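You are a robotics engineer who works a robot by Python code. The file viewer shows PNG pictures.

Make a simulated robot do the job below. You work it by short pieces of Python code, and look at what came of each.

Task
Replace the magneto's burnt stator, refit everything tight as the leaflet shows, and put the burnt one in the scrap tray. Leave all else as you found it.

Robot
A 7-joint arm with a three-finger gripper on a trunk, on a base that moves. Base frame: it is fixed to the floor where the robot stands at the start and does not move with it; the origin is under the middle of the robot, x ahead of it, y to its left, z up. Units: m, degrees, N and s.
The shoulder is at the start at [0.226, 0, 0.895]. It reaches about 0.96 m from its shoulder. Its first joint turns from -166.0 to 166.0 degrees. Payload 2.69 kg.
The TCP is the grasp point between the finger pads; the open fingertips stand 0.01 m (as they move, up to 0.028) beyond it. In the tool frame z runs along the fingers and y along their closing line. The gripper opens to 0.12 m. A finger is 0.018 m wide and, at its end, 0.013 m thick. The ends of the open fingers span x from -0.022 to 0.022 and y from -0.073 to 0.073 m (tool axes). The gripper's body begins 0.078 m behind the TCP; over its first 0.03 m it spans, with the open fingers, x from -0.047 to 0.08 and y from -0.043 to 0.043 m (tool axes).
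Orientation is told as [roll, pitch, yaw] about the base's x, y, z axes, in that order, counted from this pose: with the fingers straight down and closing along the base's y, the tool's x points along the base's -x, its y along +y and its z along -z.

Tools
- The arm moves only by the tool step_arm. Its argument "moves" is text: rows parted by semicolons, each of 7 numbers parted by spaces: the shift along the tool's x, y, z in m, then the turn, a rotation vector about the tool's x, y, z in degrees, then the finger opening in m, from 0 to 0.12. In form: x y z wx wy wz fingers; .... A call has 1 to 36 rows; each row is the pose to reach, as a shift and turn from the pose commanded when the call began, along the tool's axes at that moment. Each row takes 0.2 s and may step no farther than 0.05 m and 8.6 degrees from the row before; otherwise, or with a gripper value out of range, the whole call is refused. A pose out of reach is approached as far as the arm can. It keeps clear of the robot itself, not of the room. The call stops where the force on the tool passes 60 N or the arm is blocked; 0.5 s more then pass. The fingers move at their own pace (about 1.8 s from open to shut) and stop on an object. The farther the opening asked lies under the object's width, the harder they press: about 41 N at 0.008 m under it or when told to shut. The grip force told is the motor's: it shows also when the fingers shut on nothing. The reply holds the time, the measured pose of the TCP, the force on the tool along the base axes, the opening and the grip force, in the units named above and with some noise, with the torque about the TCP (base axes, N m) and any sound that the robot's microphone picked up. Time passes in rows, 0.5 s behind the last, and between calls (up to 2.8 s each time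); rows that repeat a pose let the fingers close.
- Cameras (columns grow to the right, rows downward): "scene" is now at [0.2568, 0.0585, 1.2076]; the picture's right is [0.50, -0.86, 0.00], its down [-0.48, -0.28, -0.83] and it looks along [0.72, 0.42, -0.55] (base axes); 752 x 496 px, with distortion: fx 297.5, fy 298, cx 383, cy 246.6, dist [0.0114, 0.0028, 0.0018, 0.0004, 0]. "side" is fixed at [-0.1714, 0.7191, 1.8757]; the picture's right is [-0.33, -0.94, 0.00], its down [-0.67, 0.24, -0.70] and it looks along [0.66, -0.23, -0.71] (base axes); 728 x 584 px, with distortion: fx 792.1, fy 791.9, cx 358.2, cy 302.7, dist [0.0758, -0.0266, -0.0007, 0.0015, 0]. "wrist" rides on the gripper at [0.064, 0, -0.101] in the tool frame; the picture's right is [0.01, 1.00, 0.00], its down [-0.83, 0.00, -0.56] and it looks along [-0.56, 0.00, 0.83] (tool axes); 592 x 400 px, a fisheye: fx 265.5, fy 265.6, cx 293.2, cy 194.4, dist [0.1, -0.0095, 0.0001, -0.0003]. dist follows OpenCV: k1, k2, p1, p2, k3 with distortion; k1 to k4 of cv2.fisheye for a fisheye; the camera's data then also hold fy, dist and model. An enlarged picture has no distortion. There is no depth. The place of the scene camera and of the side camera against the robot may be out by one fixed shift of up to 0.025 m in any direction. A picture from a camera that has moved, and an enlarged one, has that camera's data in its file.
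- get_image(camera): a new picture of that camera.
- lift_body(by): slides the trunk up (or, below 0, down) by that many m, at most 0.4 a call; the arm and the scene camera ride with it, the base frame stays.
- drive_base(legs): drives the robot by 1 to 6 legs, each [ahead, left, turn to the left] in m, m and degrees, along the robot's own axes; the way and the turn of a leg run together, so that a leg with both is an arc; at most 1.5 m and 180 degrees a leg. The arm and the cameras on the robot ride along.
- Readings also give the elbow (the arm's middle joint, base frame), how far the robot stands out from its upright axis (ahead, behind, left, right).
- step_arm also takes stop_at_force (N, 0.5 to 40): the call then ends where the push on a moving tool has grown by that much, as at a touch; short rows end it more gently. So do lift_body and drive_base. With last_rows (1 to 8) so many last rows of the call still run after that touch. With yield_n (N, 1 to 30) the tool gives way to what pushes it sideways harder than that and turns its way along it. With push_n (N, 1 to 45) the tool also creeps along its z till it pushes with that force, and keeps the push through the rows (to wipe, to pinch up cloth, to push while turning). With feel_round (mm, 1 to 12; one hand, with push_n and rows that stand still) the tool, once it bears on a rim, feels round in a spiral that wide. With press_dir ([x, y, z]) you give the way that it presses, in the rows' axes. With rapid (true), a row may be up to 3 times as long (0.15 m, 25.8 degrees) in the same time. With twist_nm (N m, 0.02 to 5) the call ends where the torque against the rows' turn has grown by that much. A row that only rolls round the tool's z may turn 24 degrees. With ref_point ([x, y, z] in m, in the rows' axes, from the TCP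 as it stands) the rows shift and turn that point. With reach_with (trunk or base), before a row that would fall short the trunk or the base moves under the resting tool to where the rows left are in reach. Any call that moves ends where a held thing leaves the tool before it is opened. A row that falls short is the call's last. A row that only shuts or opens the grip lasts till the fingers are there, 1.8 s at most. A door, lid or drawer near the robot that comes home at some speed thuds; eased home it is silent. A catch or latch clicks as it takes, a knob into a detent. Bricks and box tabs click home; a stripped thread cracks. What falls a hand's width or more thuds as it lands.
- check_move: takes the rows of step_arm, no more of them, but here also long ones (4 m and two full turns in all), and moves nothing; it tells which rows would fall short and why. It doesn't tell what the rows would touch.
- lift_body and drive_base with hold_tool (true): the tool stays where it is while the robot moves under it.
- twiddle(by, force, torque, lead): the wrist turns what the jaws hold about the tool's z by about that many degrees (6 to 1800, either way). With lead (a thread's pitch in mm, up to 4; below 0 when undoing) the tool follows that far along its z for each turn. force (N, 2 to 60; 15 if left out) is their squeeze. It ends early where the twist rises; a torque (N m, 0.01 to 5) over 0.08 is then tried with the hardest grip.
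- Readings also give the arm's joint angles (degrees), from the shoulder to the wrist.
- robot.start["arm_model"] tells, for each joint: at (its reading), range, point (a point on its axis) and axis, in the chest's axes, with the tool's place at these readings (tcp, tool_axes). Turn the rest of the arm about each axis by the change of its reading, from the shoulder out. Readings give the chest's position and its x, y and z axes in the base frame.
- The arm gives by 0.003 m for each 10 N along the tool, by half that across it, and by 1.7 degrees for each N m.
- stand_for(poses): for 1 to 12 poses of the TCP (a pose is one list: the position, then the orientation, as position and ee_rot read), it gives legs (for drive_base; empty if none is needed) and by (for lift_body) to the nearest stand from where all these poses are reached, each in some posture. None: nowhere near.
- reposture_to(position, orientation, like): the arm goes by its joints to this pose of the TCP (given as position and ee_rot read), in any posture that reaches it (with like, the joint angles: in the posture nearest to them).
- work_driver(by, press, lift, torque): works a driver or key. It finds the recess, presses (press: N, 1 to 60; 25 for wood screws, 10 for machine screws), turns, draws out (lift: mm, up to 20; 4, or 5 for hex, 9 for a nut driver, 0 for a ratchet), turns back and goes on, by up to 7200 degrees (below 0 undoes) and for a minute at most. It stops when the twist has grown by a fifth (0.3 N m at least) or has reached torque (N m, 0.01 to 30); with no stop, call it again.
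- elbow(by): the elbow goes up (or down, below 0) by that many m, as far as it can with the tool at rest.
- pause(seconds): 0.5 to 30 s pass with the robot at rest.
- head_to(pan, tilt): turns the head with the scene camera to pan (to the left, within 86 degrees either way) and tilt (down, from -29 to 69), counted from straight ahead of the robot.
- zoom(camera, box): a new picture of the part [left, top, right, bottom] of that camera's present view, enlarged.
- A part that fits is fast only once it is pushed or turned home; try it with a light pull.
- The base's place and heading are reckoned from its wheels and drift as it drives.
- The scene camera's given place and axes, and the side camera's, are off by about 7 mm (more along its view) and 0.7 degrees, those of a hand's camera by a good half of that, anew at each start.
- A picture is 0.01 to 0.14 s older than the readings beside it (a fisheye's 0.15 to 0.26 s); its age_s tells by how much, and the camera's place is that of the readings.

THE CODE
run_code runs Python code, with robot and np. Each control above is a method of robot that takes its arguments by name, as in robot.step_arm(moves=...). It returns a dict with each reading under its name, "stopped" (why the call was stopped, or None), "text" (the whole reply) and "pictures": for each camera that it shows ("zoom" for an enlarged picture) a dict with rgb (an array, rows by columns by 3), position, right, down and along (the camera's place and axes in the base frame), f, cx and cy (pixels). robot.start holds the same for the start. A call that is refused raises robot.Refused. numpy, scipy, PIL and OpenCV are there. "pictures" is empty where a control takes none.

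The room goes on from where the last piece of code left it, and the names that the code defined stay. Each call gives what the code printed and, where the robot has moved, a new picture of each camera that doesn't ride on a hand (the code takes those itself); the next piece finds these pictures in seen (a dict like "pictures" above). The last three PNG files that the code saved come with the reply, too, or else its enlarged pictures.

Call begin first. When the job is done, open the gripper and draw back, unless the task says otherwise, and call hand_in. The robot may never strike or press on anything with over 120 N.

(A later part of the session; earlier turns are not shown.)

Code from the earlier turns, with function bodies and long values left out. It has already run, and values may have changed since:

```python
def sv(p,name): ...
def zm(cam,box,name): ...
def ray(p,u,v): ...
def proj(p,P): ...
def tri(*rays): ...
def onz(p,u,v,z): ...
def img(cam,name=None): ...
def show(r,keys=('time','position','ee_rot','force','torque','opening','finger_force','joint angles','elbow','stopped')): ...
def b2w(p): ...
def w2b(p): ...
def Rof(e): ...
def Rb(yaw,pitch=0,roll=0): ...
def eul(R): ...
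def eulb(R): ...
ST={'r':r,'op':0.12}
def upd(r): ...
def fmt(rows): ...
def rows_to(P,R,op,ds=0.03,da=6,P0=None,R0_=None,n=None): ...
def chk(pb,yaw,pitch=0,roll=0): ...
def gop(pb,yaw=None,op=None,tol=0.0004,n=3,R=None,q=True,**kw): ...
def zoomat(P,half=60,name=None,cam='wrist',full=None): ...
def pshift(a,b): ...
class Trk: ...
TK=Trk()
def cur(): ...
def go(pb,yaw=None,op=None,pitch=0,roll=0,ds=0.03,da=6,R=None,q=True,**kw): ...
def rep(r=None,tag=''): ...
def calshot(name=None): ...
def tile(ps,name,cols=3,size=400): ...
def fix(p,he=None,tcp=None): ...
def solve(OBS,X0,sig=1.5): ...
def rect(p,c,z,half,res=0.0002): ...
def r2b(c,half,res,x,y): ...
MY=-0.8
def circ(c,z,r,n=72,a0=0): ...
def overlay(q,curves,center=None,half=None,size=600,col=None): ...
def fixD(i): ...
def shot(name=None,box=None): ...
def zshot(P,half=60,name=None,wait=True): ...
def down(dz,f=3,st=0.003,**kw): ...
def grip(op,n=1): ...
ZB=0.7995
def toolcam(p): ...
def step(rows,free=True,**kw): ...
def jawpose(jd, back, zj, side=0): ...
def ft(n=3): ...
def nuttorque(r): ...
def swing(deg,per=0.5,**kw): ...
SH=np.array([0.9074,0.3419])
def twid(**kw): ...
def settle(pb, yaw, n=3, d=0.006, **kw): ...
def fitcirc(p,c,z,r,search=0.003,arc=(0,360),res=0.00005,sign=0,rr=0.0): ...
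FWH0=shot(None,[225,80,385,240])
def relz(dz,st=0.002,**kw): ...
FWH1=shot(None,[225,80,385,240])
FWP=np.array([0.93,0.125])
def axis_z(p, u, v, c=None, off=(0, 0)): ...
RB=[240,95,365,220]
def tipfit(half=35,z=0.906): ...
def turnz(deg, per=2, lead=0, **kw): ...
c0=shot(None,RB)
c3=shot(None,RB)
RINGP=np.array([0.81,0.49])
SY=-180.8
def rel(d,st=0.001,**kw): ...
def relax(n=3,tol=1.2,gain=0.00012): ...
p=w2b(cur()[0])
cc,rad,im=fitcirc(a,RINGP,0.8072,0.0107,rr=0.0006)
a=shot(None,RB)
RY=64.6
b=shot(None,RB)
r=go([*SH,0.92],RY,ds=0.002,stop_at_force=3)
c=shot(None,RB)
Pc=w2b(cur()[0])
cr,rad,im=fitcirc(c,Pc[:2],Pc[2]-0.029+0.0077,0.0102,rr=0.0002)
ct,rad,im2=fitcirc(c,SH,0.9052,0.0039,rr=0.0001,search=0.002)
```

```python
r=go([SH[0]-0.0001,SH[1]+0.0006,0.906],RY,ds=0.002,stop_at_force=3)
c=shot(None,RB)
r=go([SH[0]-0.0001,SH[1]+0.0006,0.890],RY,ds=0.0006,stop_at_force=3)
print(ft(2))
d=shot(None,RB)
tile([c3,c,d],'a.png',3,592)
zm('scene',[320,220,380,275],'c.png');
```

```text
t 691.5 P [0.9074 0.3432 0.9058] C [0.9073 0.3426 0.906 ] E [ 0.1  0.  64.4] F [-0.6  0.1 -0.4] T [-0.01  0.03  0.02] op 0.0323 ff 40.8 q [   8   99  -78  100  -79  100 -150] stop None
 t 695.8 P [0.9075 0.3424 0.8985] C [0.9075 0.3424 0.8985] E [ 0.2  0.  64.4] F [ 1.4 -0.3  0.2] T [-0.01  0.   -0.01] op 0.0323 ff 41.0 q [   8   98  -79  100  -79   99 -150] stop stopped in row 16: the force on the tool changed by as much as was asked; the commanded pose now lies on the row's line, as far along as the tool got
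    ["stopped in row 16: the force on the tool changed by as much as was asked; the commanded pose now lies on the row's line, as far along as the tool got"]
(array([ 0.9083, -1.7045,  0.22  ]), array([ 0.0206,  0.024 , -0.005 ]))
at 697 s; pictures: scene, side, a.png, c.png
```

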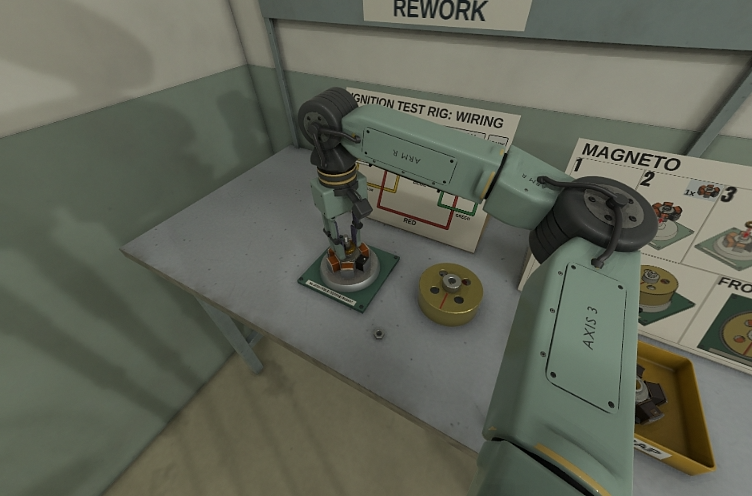

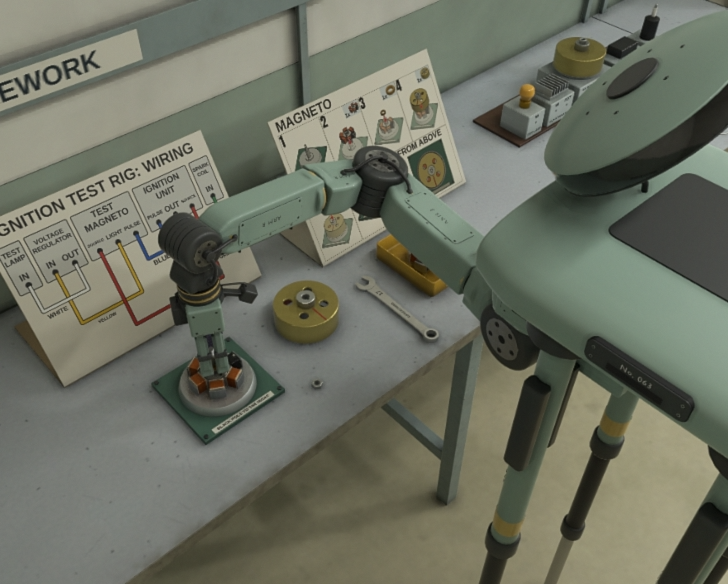

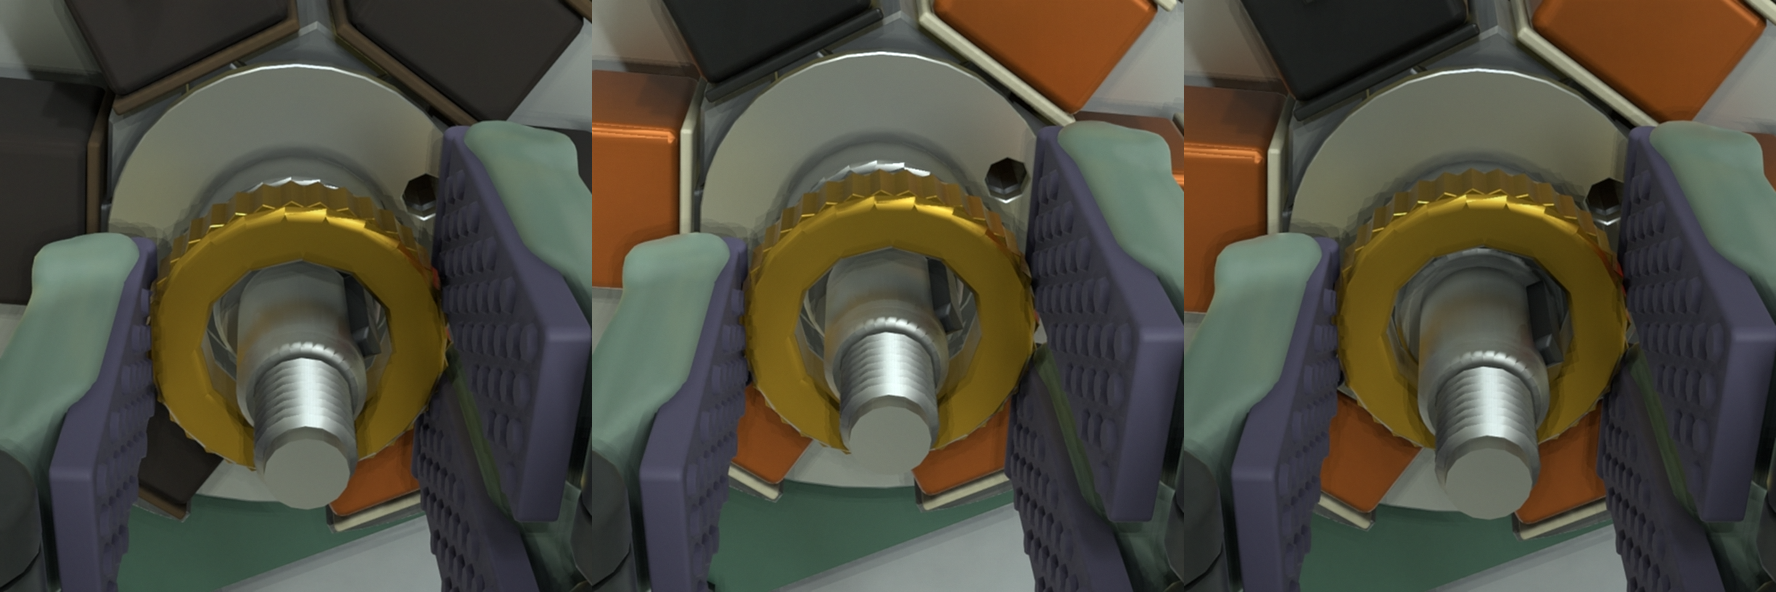

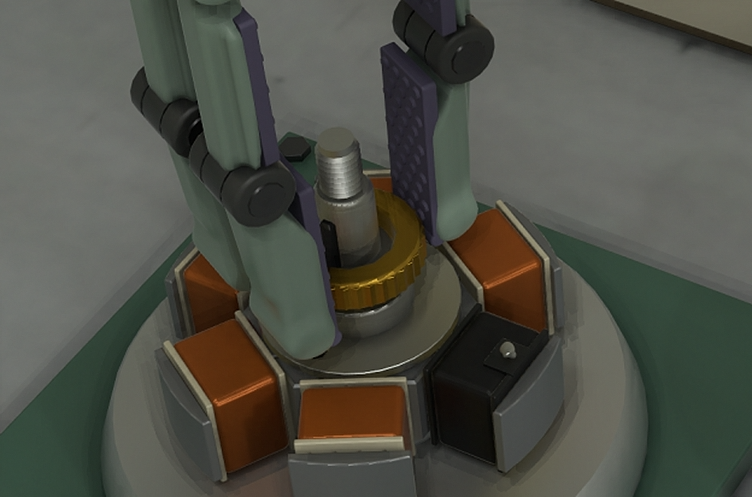

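```python
print(relax(2,1.0))
def roll(deg,per=8,**kw):
    # deg>0: clockwise from above (tighten)
    n=max(1,int(np.ceil(abs(deg)/per)))
    return step([[0,0,0,0,0,deg*i/n,ST['op']] for i in range(1,n+1)],free=False,**kw)
for i in range(3):
    r=roll(96,8,push_n=4,twist_nm=0.2); rep(r)
    if r['stopped']: break
print(ft(2))
d2=shot(None,RB)
tile([d,d2],'a.png',2,592)
zm('scene',[320,220,380,275],'c.png');
```

```text
(array([ 0.3821, -0.5988, -0.24  ]), array([ 0.0059,  0.0408, -0.04  ]))
 t 701.7 P [0.9071 0.342  0.8981] C [0.9071 0.342  0.8981] E [  0.1  -0.2 -31.4] F [-1.9 -4.5  3.1] T [ 0.08 -0.03  0.04] op 0.0323 ff 40.8 q [  9 105 -84 101 -74  93 -56] stop None
 t 704.5 P [0.9071 0.3414 0.8983] C [0.9071 0.3414 0.8983] E [   0.2   -0.1 -127.2] F [-1.9 -2.2  5.1] T [-0.05  0.03  0.03] op 0.0323 ff 40.5 q [  9 114 -92 100 -66  84  37] stop None
 t 707.4 P [0.9076 0.3417 0.8978] C [0.9076 0.3417 0.8978] E [  0.1   0.2 136.3] F [-0.1  0.   4. ] T [-0.06 -0.03  0.06] op 0.0323 ff 40.8 q [   7  125 -102  100  -57   75  128] stop None
(array([ 0.0305, -0.0179,  3.01  ]), array([-0.0322,  0.0401, -0.05  ]))
at 709 s; pictures: scene, side, a.png, c.png
```

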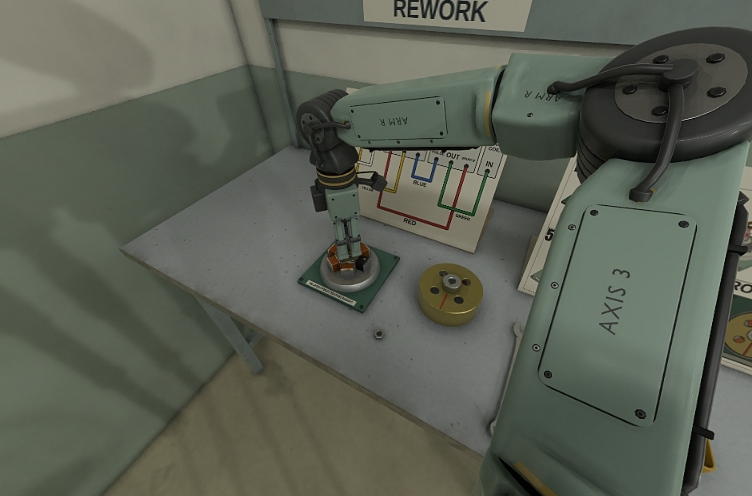

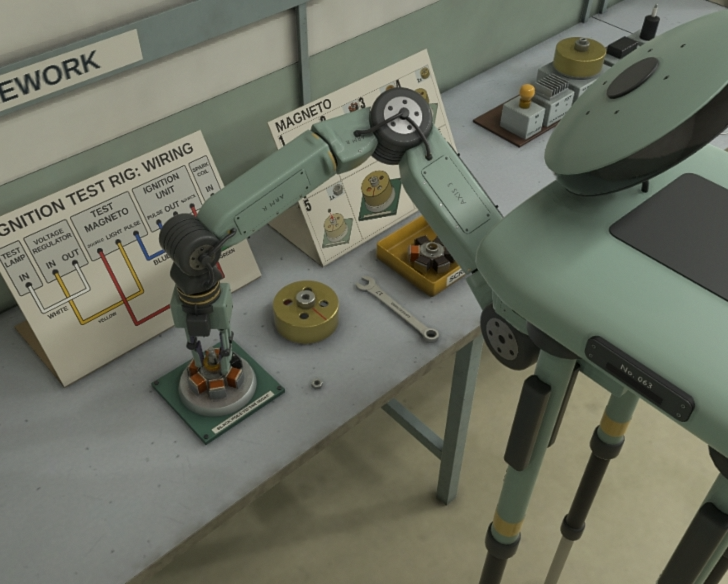

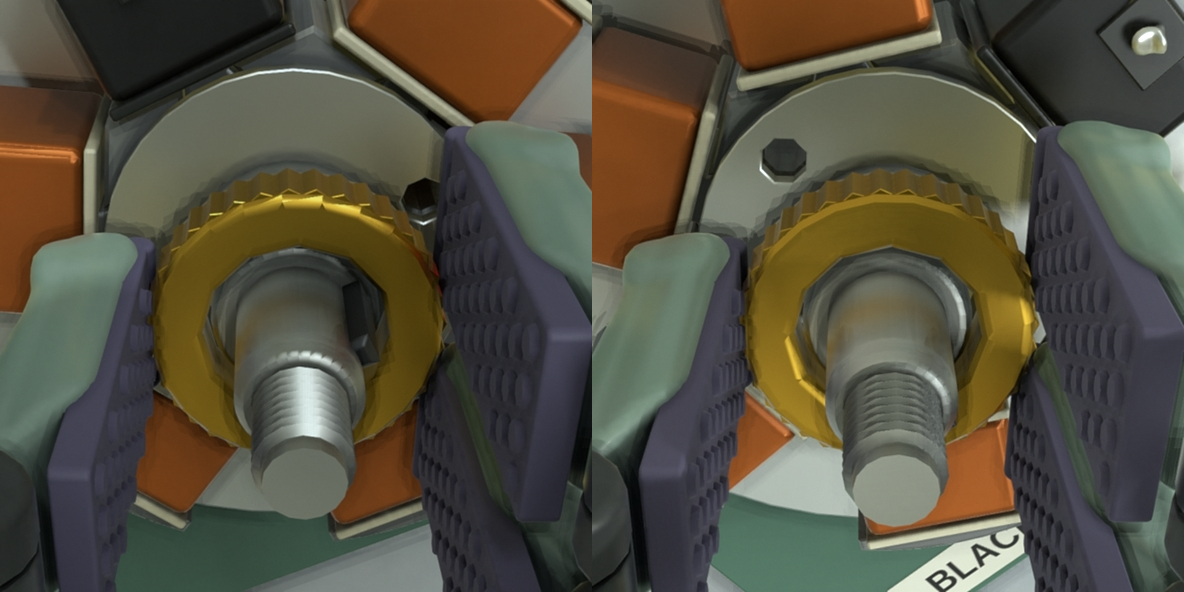

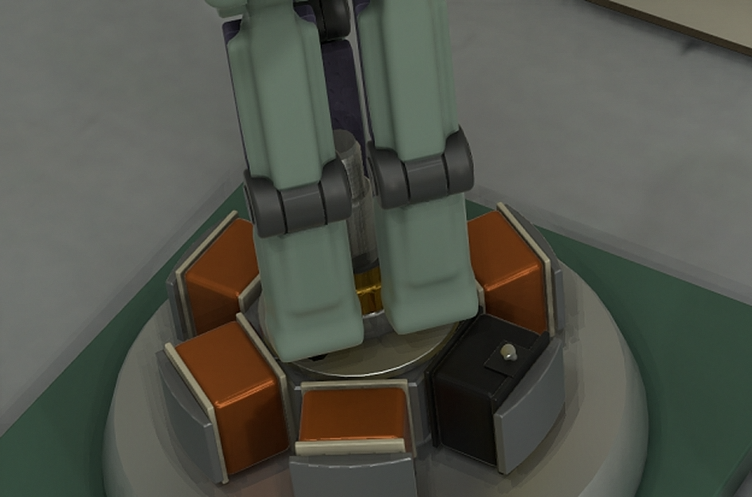

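```python
for i in range(3):
    r=rel([0,0,0.001],0.0005); F,T=ft(1); print(w2b(ST['r']['position']),F)
    if F[2]<-3: break
d3=shot(None,RB)
k=i+1
r=rel([0,0,F[2]*0.0003],0.0005); print(ft(1))
tile([d2,d3],'a.png',2,592)
```

```text
[0.9075 0.3417 0.8978] [0.5859 0.1389 0.72  ]
[0.9076 0.3417 0.8979] [-0.5958  0.0487 -2.55  ]
[0.9076 0.3417 0.8979] [-0.6916  0.4226 -5.74  ]
(array([-0.1408,  0.3167,  0.1   ]), array([ 0.  ,  0.  , -0.03]))
at 715 s; pictures: scene, side, a.png
```

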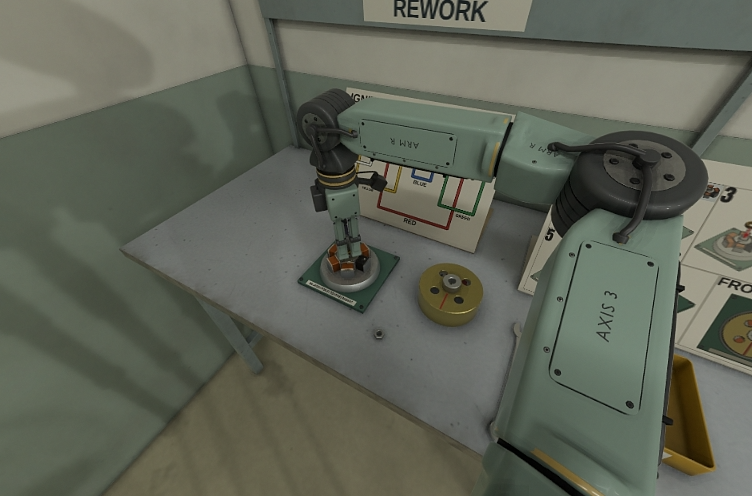

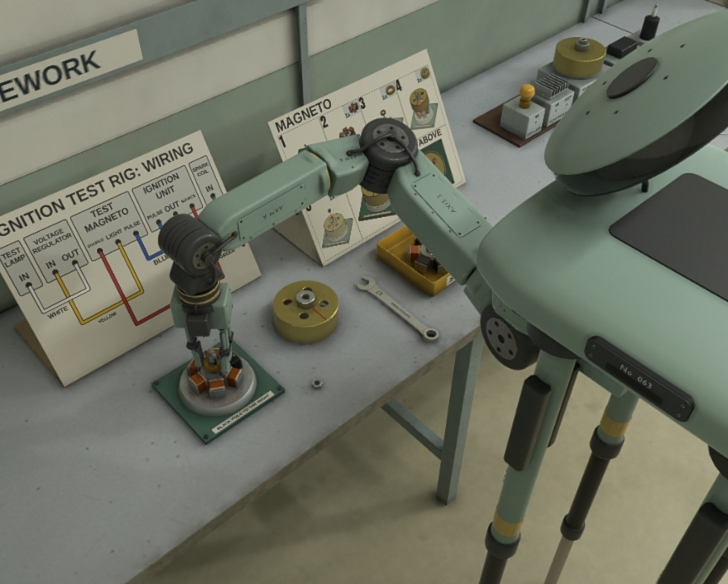

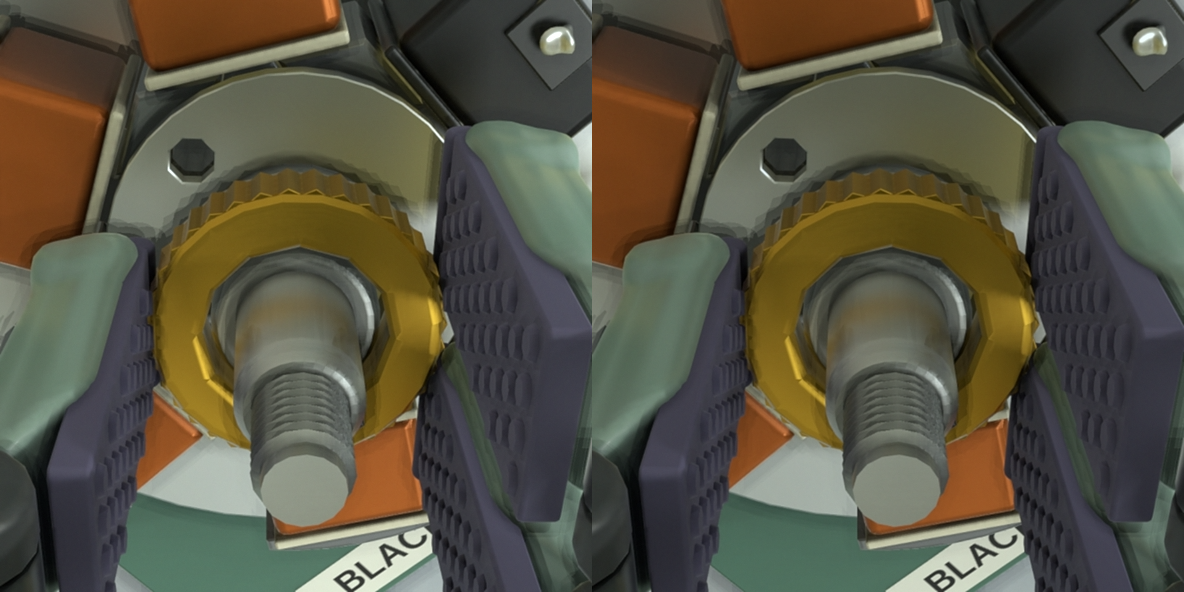

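```python
r=twid(by=1200,force=20,lead=1.5); print(r['text'])
d4=shot(None,RB)
tile([c0,d4],'a.png',2,592)
zm('side',[170,335,260,415],'c.png');
```

```text
t 785.2 P [0.9066 0.3417 0.8938] C [0.9066 0.3417 0.8938] E [  0.5   0.  -11.6] F [-0.  -0.3  0.1] T [ 0.04 -0.01  0.04] op 0.0478 ff 0.1 q [  9 101 -81 101 -78  96 -74] stop it turns too hard, or the strokes slip, at about 0.46 N m
    ['mean force: [0.15, 0.06, 0.27]', 'fingers rolled: 806.0', 'strokes: 8', 'stopped: it turns too hard, or the strokes slip, at about 0.46 N m']
time: 785.2
position: [0.7103, 0.6589, 0.8938]
ee_rot: [0.5, 0.0, 10.6]
force: [0.1, -0.3, 0.1]
mean force: [0.15, 0.06, 0.27]
torque: [0.04, 0.01, 0.04]
opening: 0.0478
finger_force: 0.1
joint angles: [8.6, 100.7, -81.2, 101.3, -77.9, 95.9, -74.1]
elbow: [0.8379, 0.3232, 1.0822]
trunk travel left (down, up): [-0.587, 0.026]
robot x, y, heading: [0.2969, 0.117, 22.3]
stands out: [0.66, 0.306, 0.389, 0.306]
chest position: [0.4109, 0.1685, 1.0111]
chest axes: [[0.926, 0.3776, 0.0], [-0.3776, 0.926, 0.0], [0.0, 0.0, 1.0]]
head pan, tilt: [27.9, 45.0]
fingers rolled: 806.0
strokes: 8
stopped: it turns too hard, or the strokes slip, at about 0.46 N m
at 786 s; pictures: scene, side, a.png, c.png
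```

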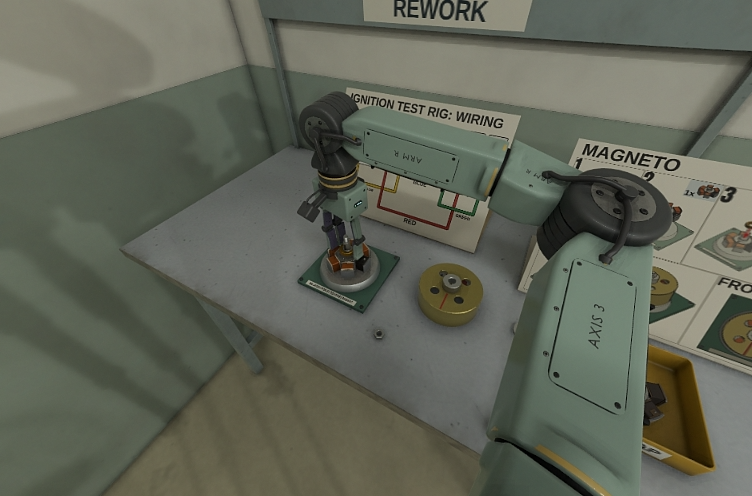

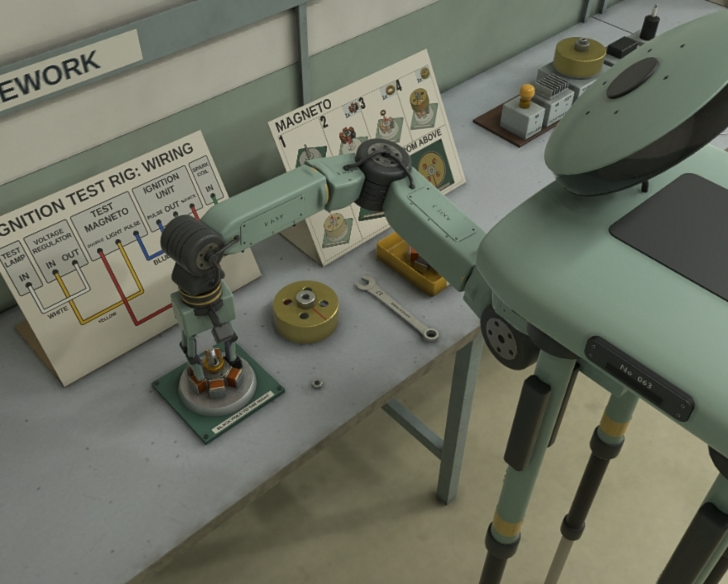

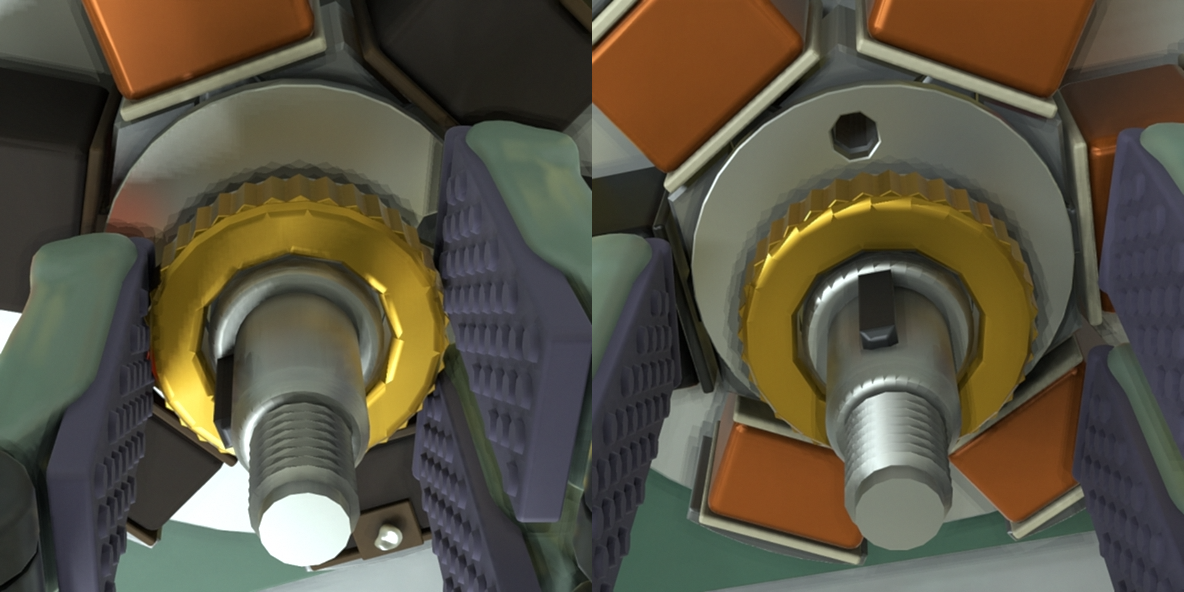

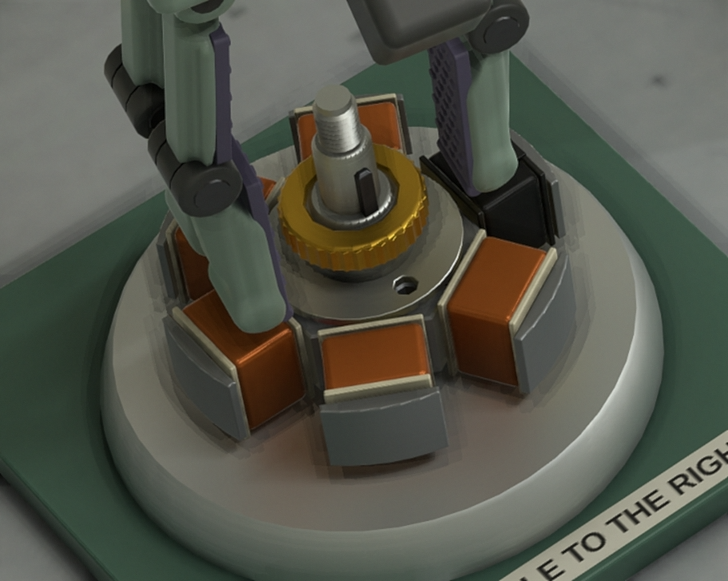

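```python
yw=eulb(cur()[1])[2]
go([*SH,0.892],yw,op=0.042,ds=0.002)
r=grip(0.0); print(relax(2))
e0=shot(None,RB); tot=0
for i in range(8):
    r=turnz(-0.5,0.5); tot+=0.5; F,T=ft(3); print(tot,np.round(eulb(Rof(ST['r']['ee_rot']))[2],1),np.round(F,1),np.round(T,2),[l for l in r['text'].split('\n') if 'sound' in l])
    if T[2]>0.36: break
e1=shot(None,RB)
tile([e0,e1],'a.png',2,592)
```

```text
t 786.5 P [0.9087 0.3419 0.8926] C [0.9081 0.3419 0.8923] E [  0.1   0.1 -11.8] F [ 1.   0.4 -0.1] T [-0.04 -0.01 -0.03] op 0.0424 ff 0.0 q [  8 101 -82 101 -78  96 -74] stop None
(array([ 0.581 ,  1.0266, -0.12  ]), array([0.0391, 0.0164, 0.02  ]))
0.5 -11.8 [0.3 0.3 0.1] [-0.02  0.02  0.23] []
1.0 -12.3 [0.1 0.  0.2] [-0.03 -0.01  0.32] []
1.5 -12.6 [ 0.2  0.1 -0.1] [-0.01 -0.01  0.33] []
2.0 -13.0 [0.4 0.2 0.1] [-0.03 -0.    0.37] []
at 797 s; pictures: scene, side, a.png
```

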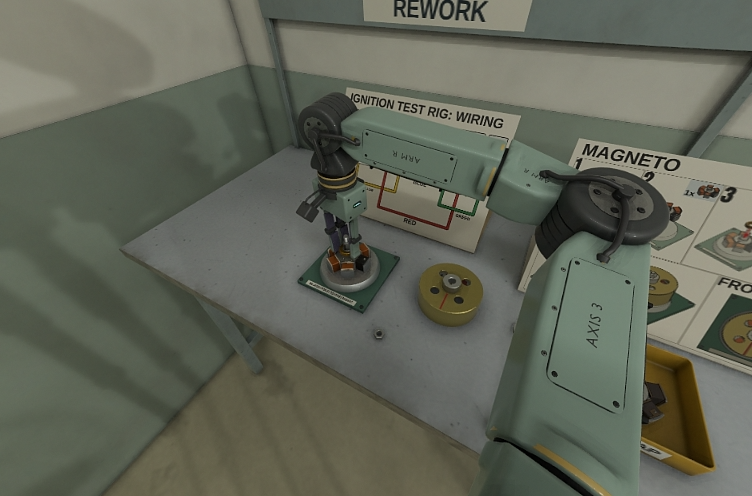

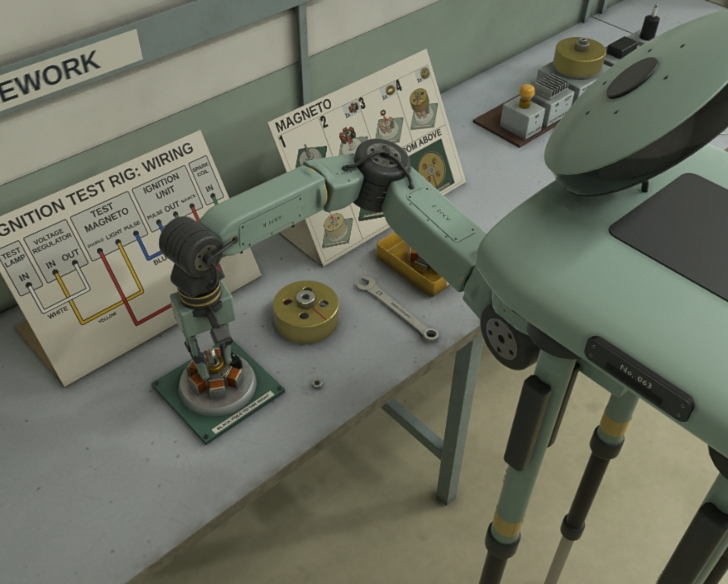

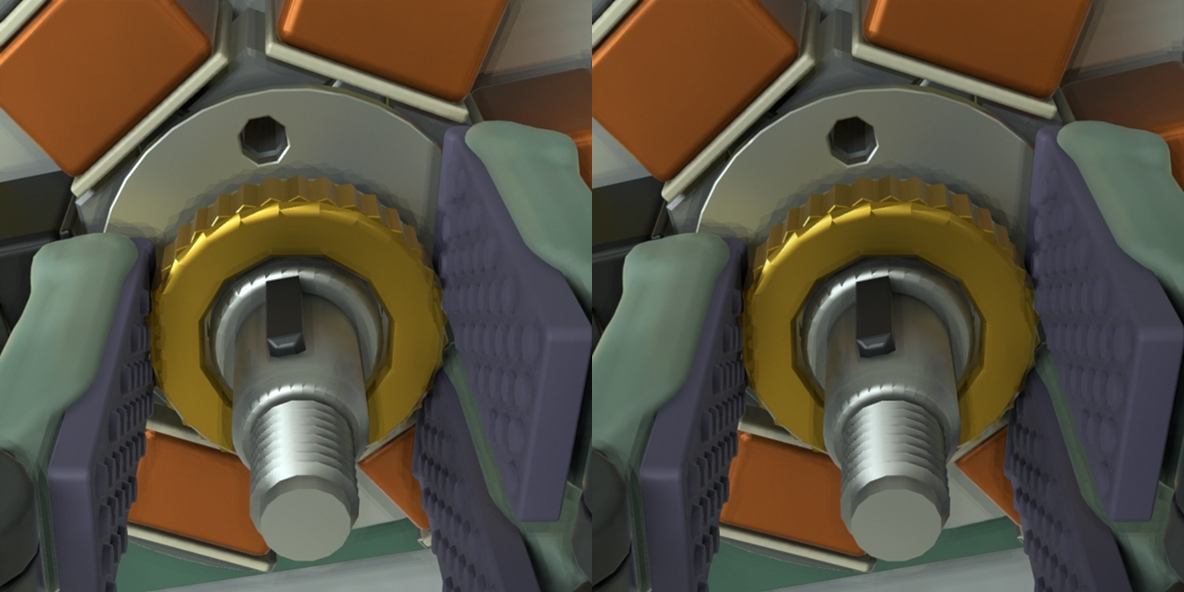

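```python
for i in range(4):
    r=turnz(-2,0.5); tot+=2; F,T=ft(3); print(tot,np.round(eulb(Rof(ST['r']['ee_rot']))[2],1),np.round(F,1),np.round(T,2),[l for l in r['text'].split('\n') if 'sound' in l])
    if T[2]>0.43: break
r=turnz(0.6,0.3)
grip(0.046); r=upd(robot.pause(seconds=0.5)); TK.reset(r)
go([*SH,0.96],MY-10,ds=0.008)
go([*SH,0.96],MY)
top2=zshot([*SH,0.855],90)
go([*FWP,0.96],MY,op=0.048)
go([*FWP,0.90],MY,ds=0.015)
a=zshot([*FWP,0.86],110)
zh=ZB+0.049+0.0148
cc,rad,im=fitcirc(a,FWP,zh,0.0167,rr=0.0003); print(cc,rad)
im2=rect(a,cc,ZB+0.049,0.06,0.0002)[0]
tile([top2,im,im2],'a.png',3,600)
```

```text
4.0 -14.9 [0.4 0.1 0.1] [ 0.01 -0.    0.44] []
 t 803.3 P [0.9054 0.3412 0.9591] C [0.9064 0.3415 0.9595] E [  0.1   0.  -11.2] F [0.9 0.5 0.6] T [ 0.01  0.02 -0.01] op 0.0459 ff 0.1 q [  8 106 -76  97 -73 101 -76] stop None
 t 804.0 P [0.9067 0.3415 0.9597] C [0.9072 0.3418 0.9599] E [ 0.2  0.1 -0.9] F [-0.3  0.  -0.4] T [0.   0.01 0.03] op 0.0459 ff 0.0 q [  7 105 -76  97 -73 102 -86] stop None
 t 806.6 P [0.9304 0.1247 0.9605] C [0.9302 0.1249 0.9601] E [ 0.3 -0.  -0.8] F [0.4 0.4 0.9] T [-0.03  0.   -0.01] op 0.0476 ff 0.0 q [  43  105  -70  115  -68  101 -102] stop None
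 t 807.9 P [0.93   0.1255 0.8994] C [0.93   0.1252 0.8998] E [ 0.  -0.1 -0.9] F [-0.2 -0.3 -0.2] T [ 0.01 -0.02 -0.01] op 0.0476 ff 0.1 q [  43  100  -76  119  -74   96 -101] stop None
[0.9309 0.1254] 0.016799999999999995
at 808 s; pictures: scene, side, a.png
```

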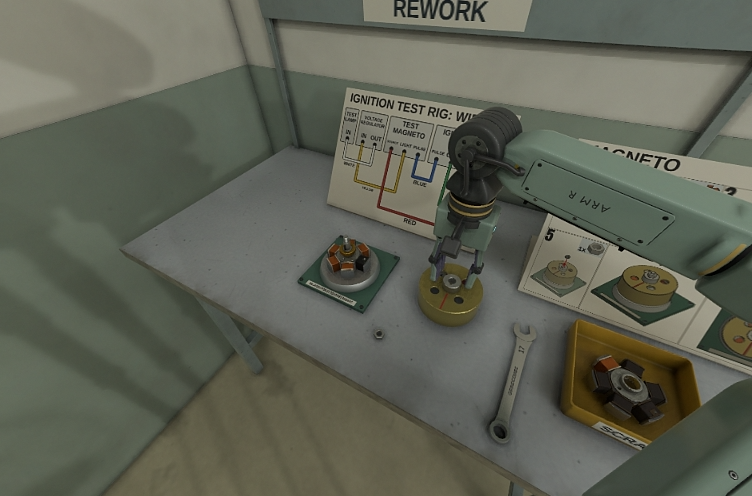

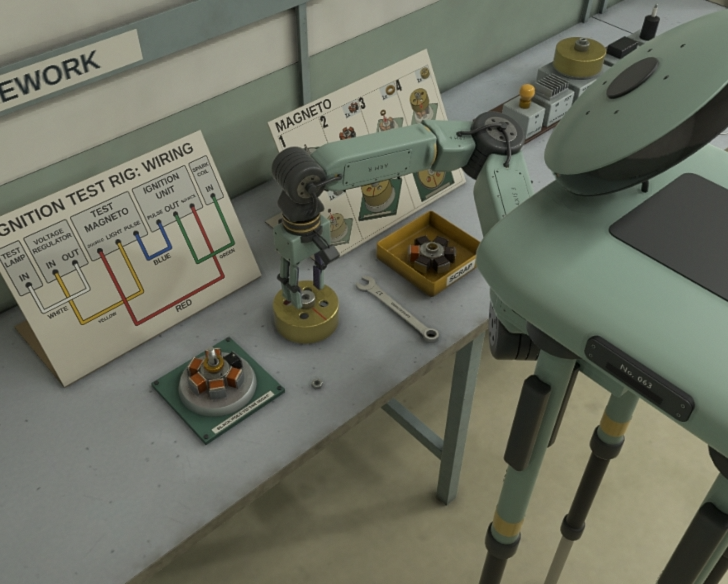

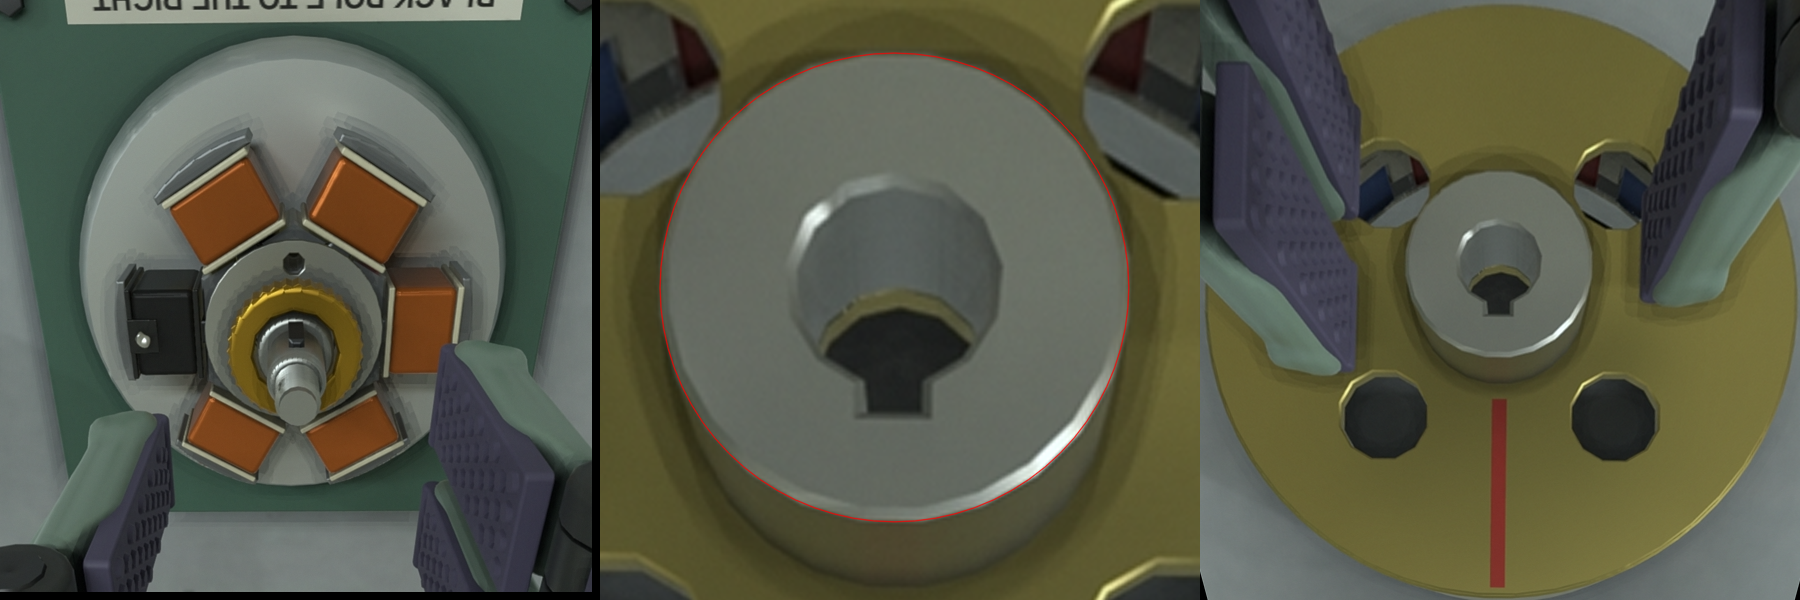

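```python
r=go([0.9304,0.1253,0.8786],MY,ds=0.002,op=0.044,stop_at_force=3)
r=grip(0.0); rep(r); print(ft(1))
FB=[225,80,385,240]
g0=shot(None,FB)
r=relz(0.03,0.003); ST['w']=11; print(ft(3)); TK.reset(ST['r'])
go([0.9304,0.1253,1.02],MY,ds=0.012)
go([*SH,1.02],MY,ds=0.015)
settle([*SH,1.0],MY,2,ds=0.008); rep()
g1=shot(None,FB); g1f=shot()
Pc=w2b(cur()[0])
for nm,g in (('then',FWH1),('now',g1)):
    P_=w2b(g['tcp'][0]); cc,rad,im=fitcirc(g,P_[:2],P_[2]-0.0149,0.0167,rr=0.0003); print(nm,cc-P_[:2],rad)
tile([FWH1,g0,g1,g1f],'a.png',2,592)
zm('scene',[305,180,395,280],'c.png');
```

```text
t 811.0 P [0.9297 0.1251 0.8777] C [0.9302 0.1253 0.8784] E [ 0.1 -0.1 -0.9] F [-0.1  0.   0.7] T [-0.01  0.03  0.  ] op 0.0436 ff 0.1 q [  44   99  -79  120  -76   95 -101] stop None
 t 812.0 P [0.9296 0.1251 0.8777] C [0.9302 0.1253 0.8784] E [ 0.1 -0.1 -0.8] F [-0.  -0.9  0.7] T [ 0.24 -0.07  0.06] op 0.0337 ff 41.1 q [  44   99  -79  120  -76   95 -101] stop None
    ['mean force: [0.14, 0.26, 0.0]']
(array([ 0.2281, -0.0499,  0.37  ]), array([0.1914, 0.0191, 0.07  ]))
(array([  0.224 ,   0.0814, -10.9   ]), array([0.0101, 0.0247, 0.0133]))
 t 820.0 P [0.9299 0.1254 1.0218] C [0.9301 0.1253 1.0209] E [ 0.1  0.  -0.9] F [ -0.4  -0.9 -11.3] T [ 0.03 -0.01  0.  ] op 0.0337 ff 40.6 q [  42  109  -65  109  -63  106 -103] stop None
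 t 823.4 P [0.9056 0.3422 1.0196] C [0.9066 0.342  1.0198] E [ 0.   0.  -0.9] F [ -0.    0.2 -10.6] T [0.02 0.01 0.01] op 0.0337 ff 40.3 q [  7 115 -77  91 -64 101 -90] stop None
 t 826.1 P [0.9078 0.3409 0.9987] C [0.9075 0.3417 0.9998] E [ 0.1  0.  -0.9] F [ -0.1   0.4 -11.5] T [0.01 0.04 0.  ] op 0.0337 ff 40.5 q [  8 114 -79  93 -65  99 -90] stop None
then [0.0001 0.0001] 0.016699999999999996
now [0.0006 0.0002] 0.016699999999999996
at 827 s; pictures: scene, side, a.png, c.png
```

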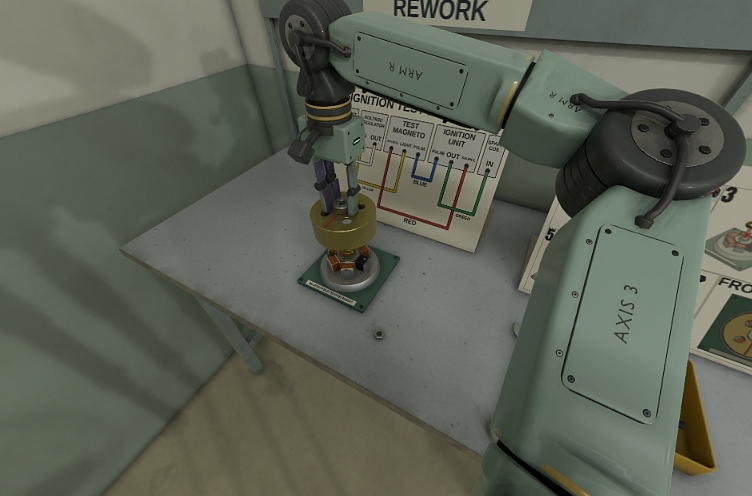

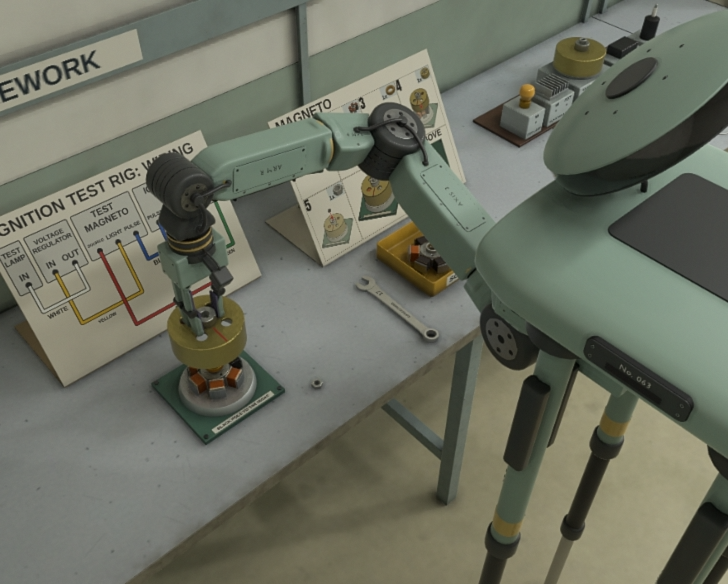

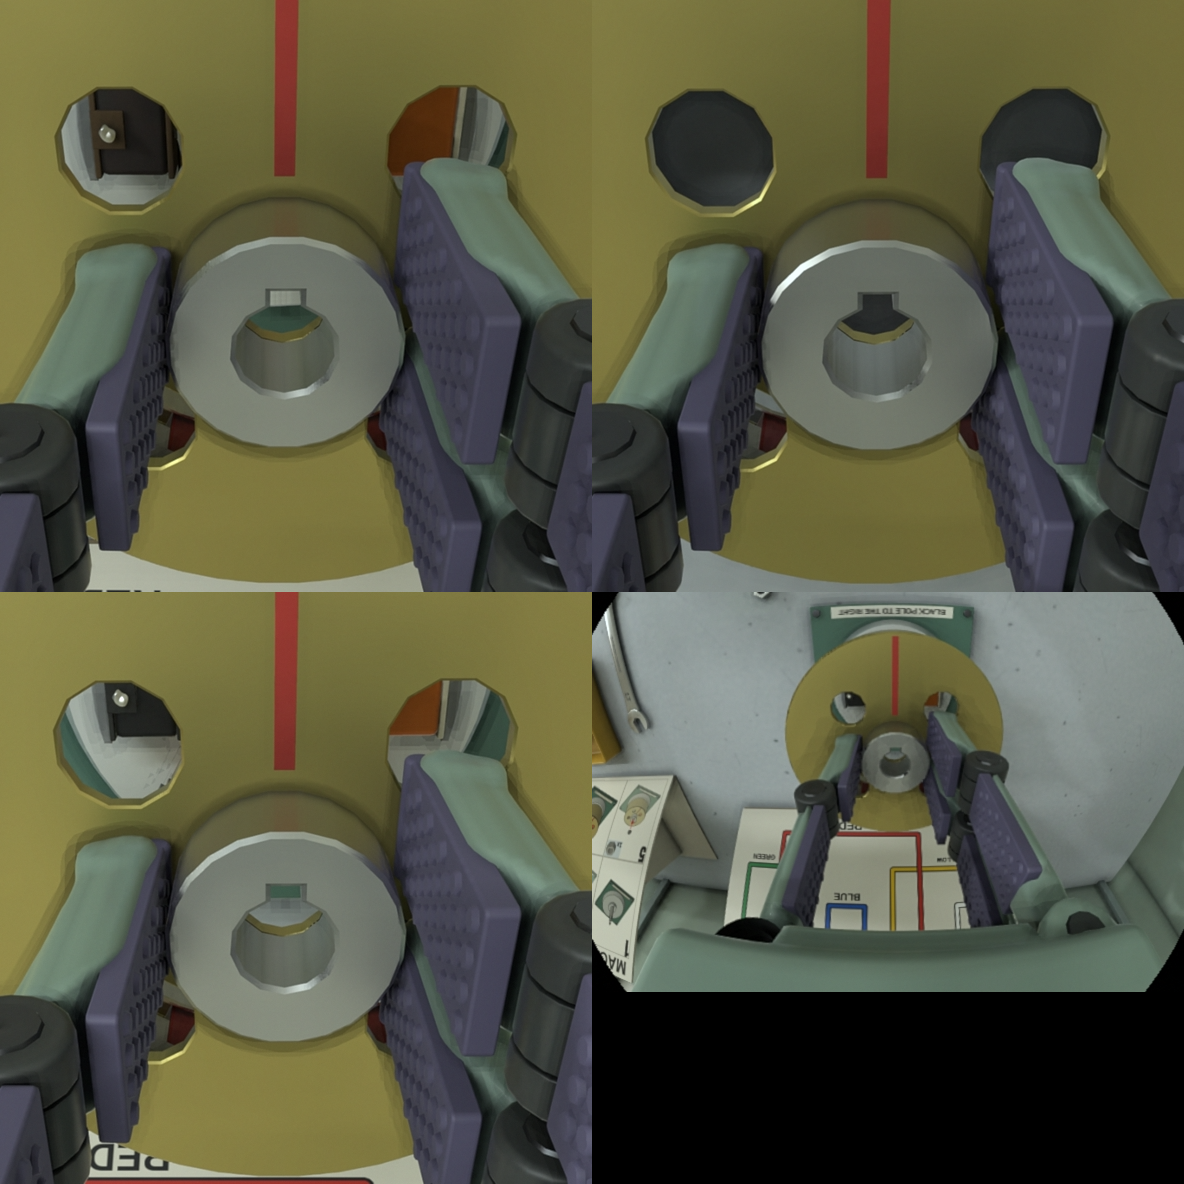

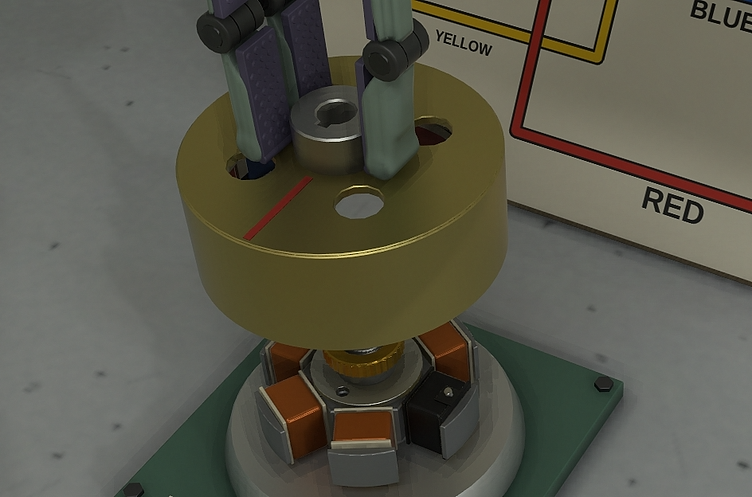

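```python
FT=np.array([0.9068,0.3423])
r=go([*FT,0.978],MY,ds=0.006)
h0=shot(None,FB)
r=go([*FT,0.946],MY,ds=0.003,stop_at_force=5)
if not r['stopped']:
    for i in range(12):
        r=rel([0,0,-0.004],0.001,stop_at_force=6); F,T=relax(2)
        print(w2b(ST['r']['position']),np.round(F,1),np.round(T,2),r['stopped'] and r['stopped'][:30],[l for l in r['text'].split('\n') if 'sound' in l])
        if r['stopped'] or F[2]>-6: break
h1=shot(None,FB)
tile([FWH1,h0,FWH0,h1],'a.png',2,592)
zm('side',[160,320,270,420],'c.png');
```

```text
t 828.4 P [0.9087 0.3416 0.9792] C [0.9071 0.3422 0.9782] E [ 0.   0.  -0.9] F [  0.2   0.1 -11.6] T [ 0.01 -0.01 -0.03] op 0.0337 ff 40.9 q [  8 113 -80  95 -66  97 -89] stop None
 t 831.6 P [0.9073 0.3424 0.9455] C [0.9069 0.3423 0.9459] E [-0.   0.1 -0.4] F [ -0.3   0.4 -11. ] T [0.   0.06 0.04] op 0.0337 ff 40.5 q [  9 110 -82  98 -68  94 -88] stop None
[0.9063 0.3415 0.941 ] [ -0.1   0.  -10.6] [-0.03  0.04 -0.02] None []
[0.9046 0.3413 0.9377] [ -0.2  -0.4 -10.4] [-0.03  0.02  0.02] None []
[0.9068 0.3426 0.9345] [  0.    0.3 -11. ] [-0.03 -0.02 -0.01] None []
[0.9056 0.341  0.9307] [ -0.1   0.  -11.1] [-0.    0.04  0.01] None []
[0.9066 0.3418 0.9259] [ -0.3   0.3 -11.3] [-0.01  0.    0.  ] None []
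[0.9065 0.3419 0.9208] [  0.3   0.3 -11. ] [-0.02 -0.03  0.01] None []
[0.9067 0.3422 0.9178] [  0.8   1.9 -11.1] [ 0.06 -0.01  0.04] None []
[0.9057 0.3419 0.9143] [  0.1   0.1 -10.8] [0.02 0.06 0.  ] None []
[0.9074 0.3423 0.909 ] [ -0.1   0.4 -11.1] [-0.03  0.    0.03] None []
[0.9058 0.3422 0.9073] [-0.1 -0.8 -6.9] [-0.02  0.05 -0.03] None []
[0.906  0.3423 0.9073] [-0.7 -0.2 -8.2] [-0.02  0.03 -0.01] stopped in row 4: the force on []
at 853 s; pictures: scene, side, a.png, c.png
```

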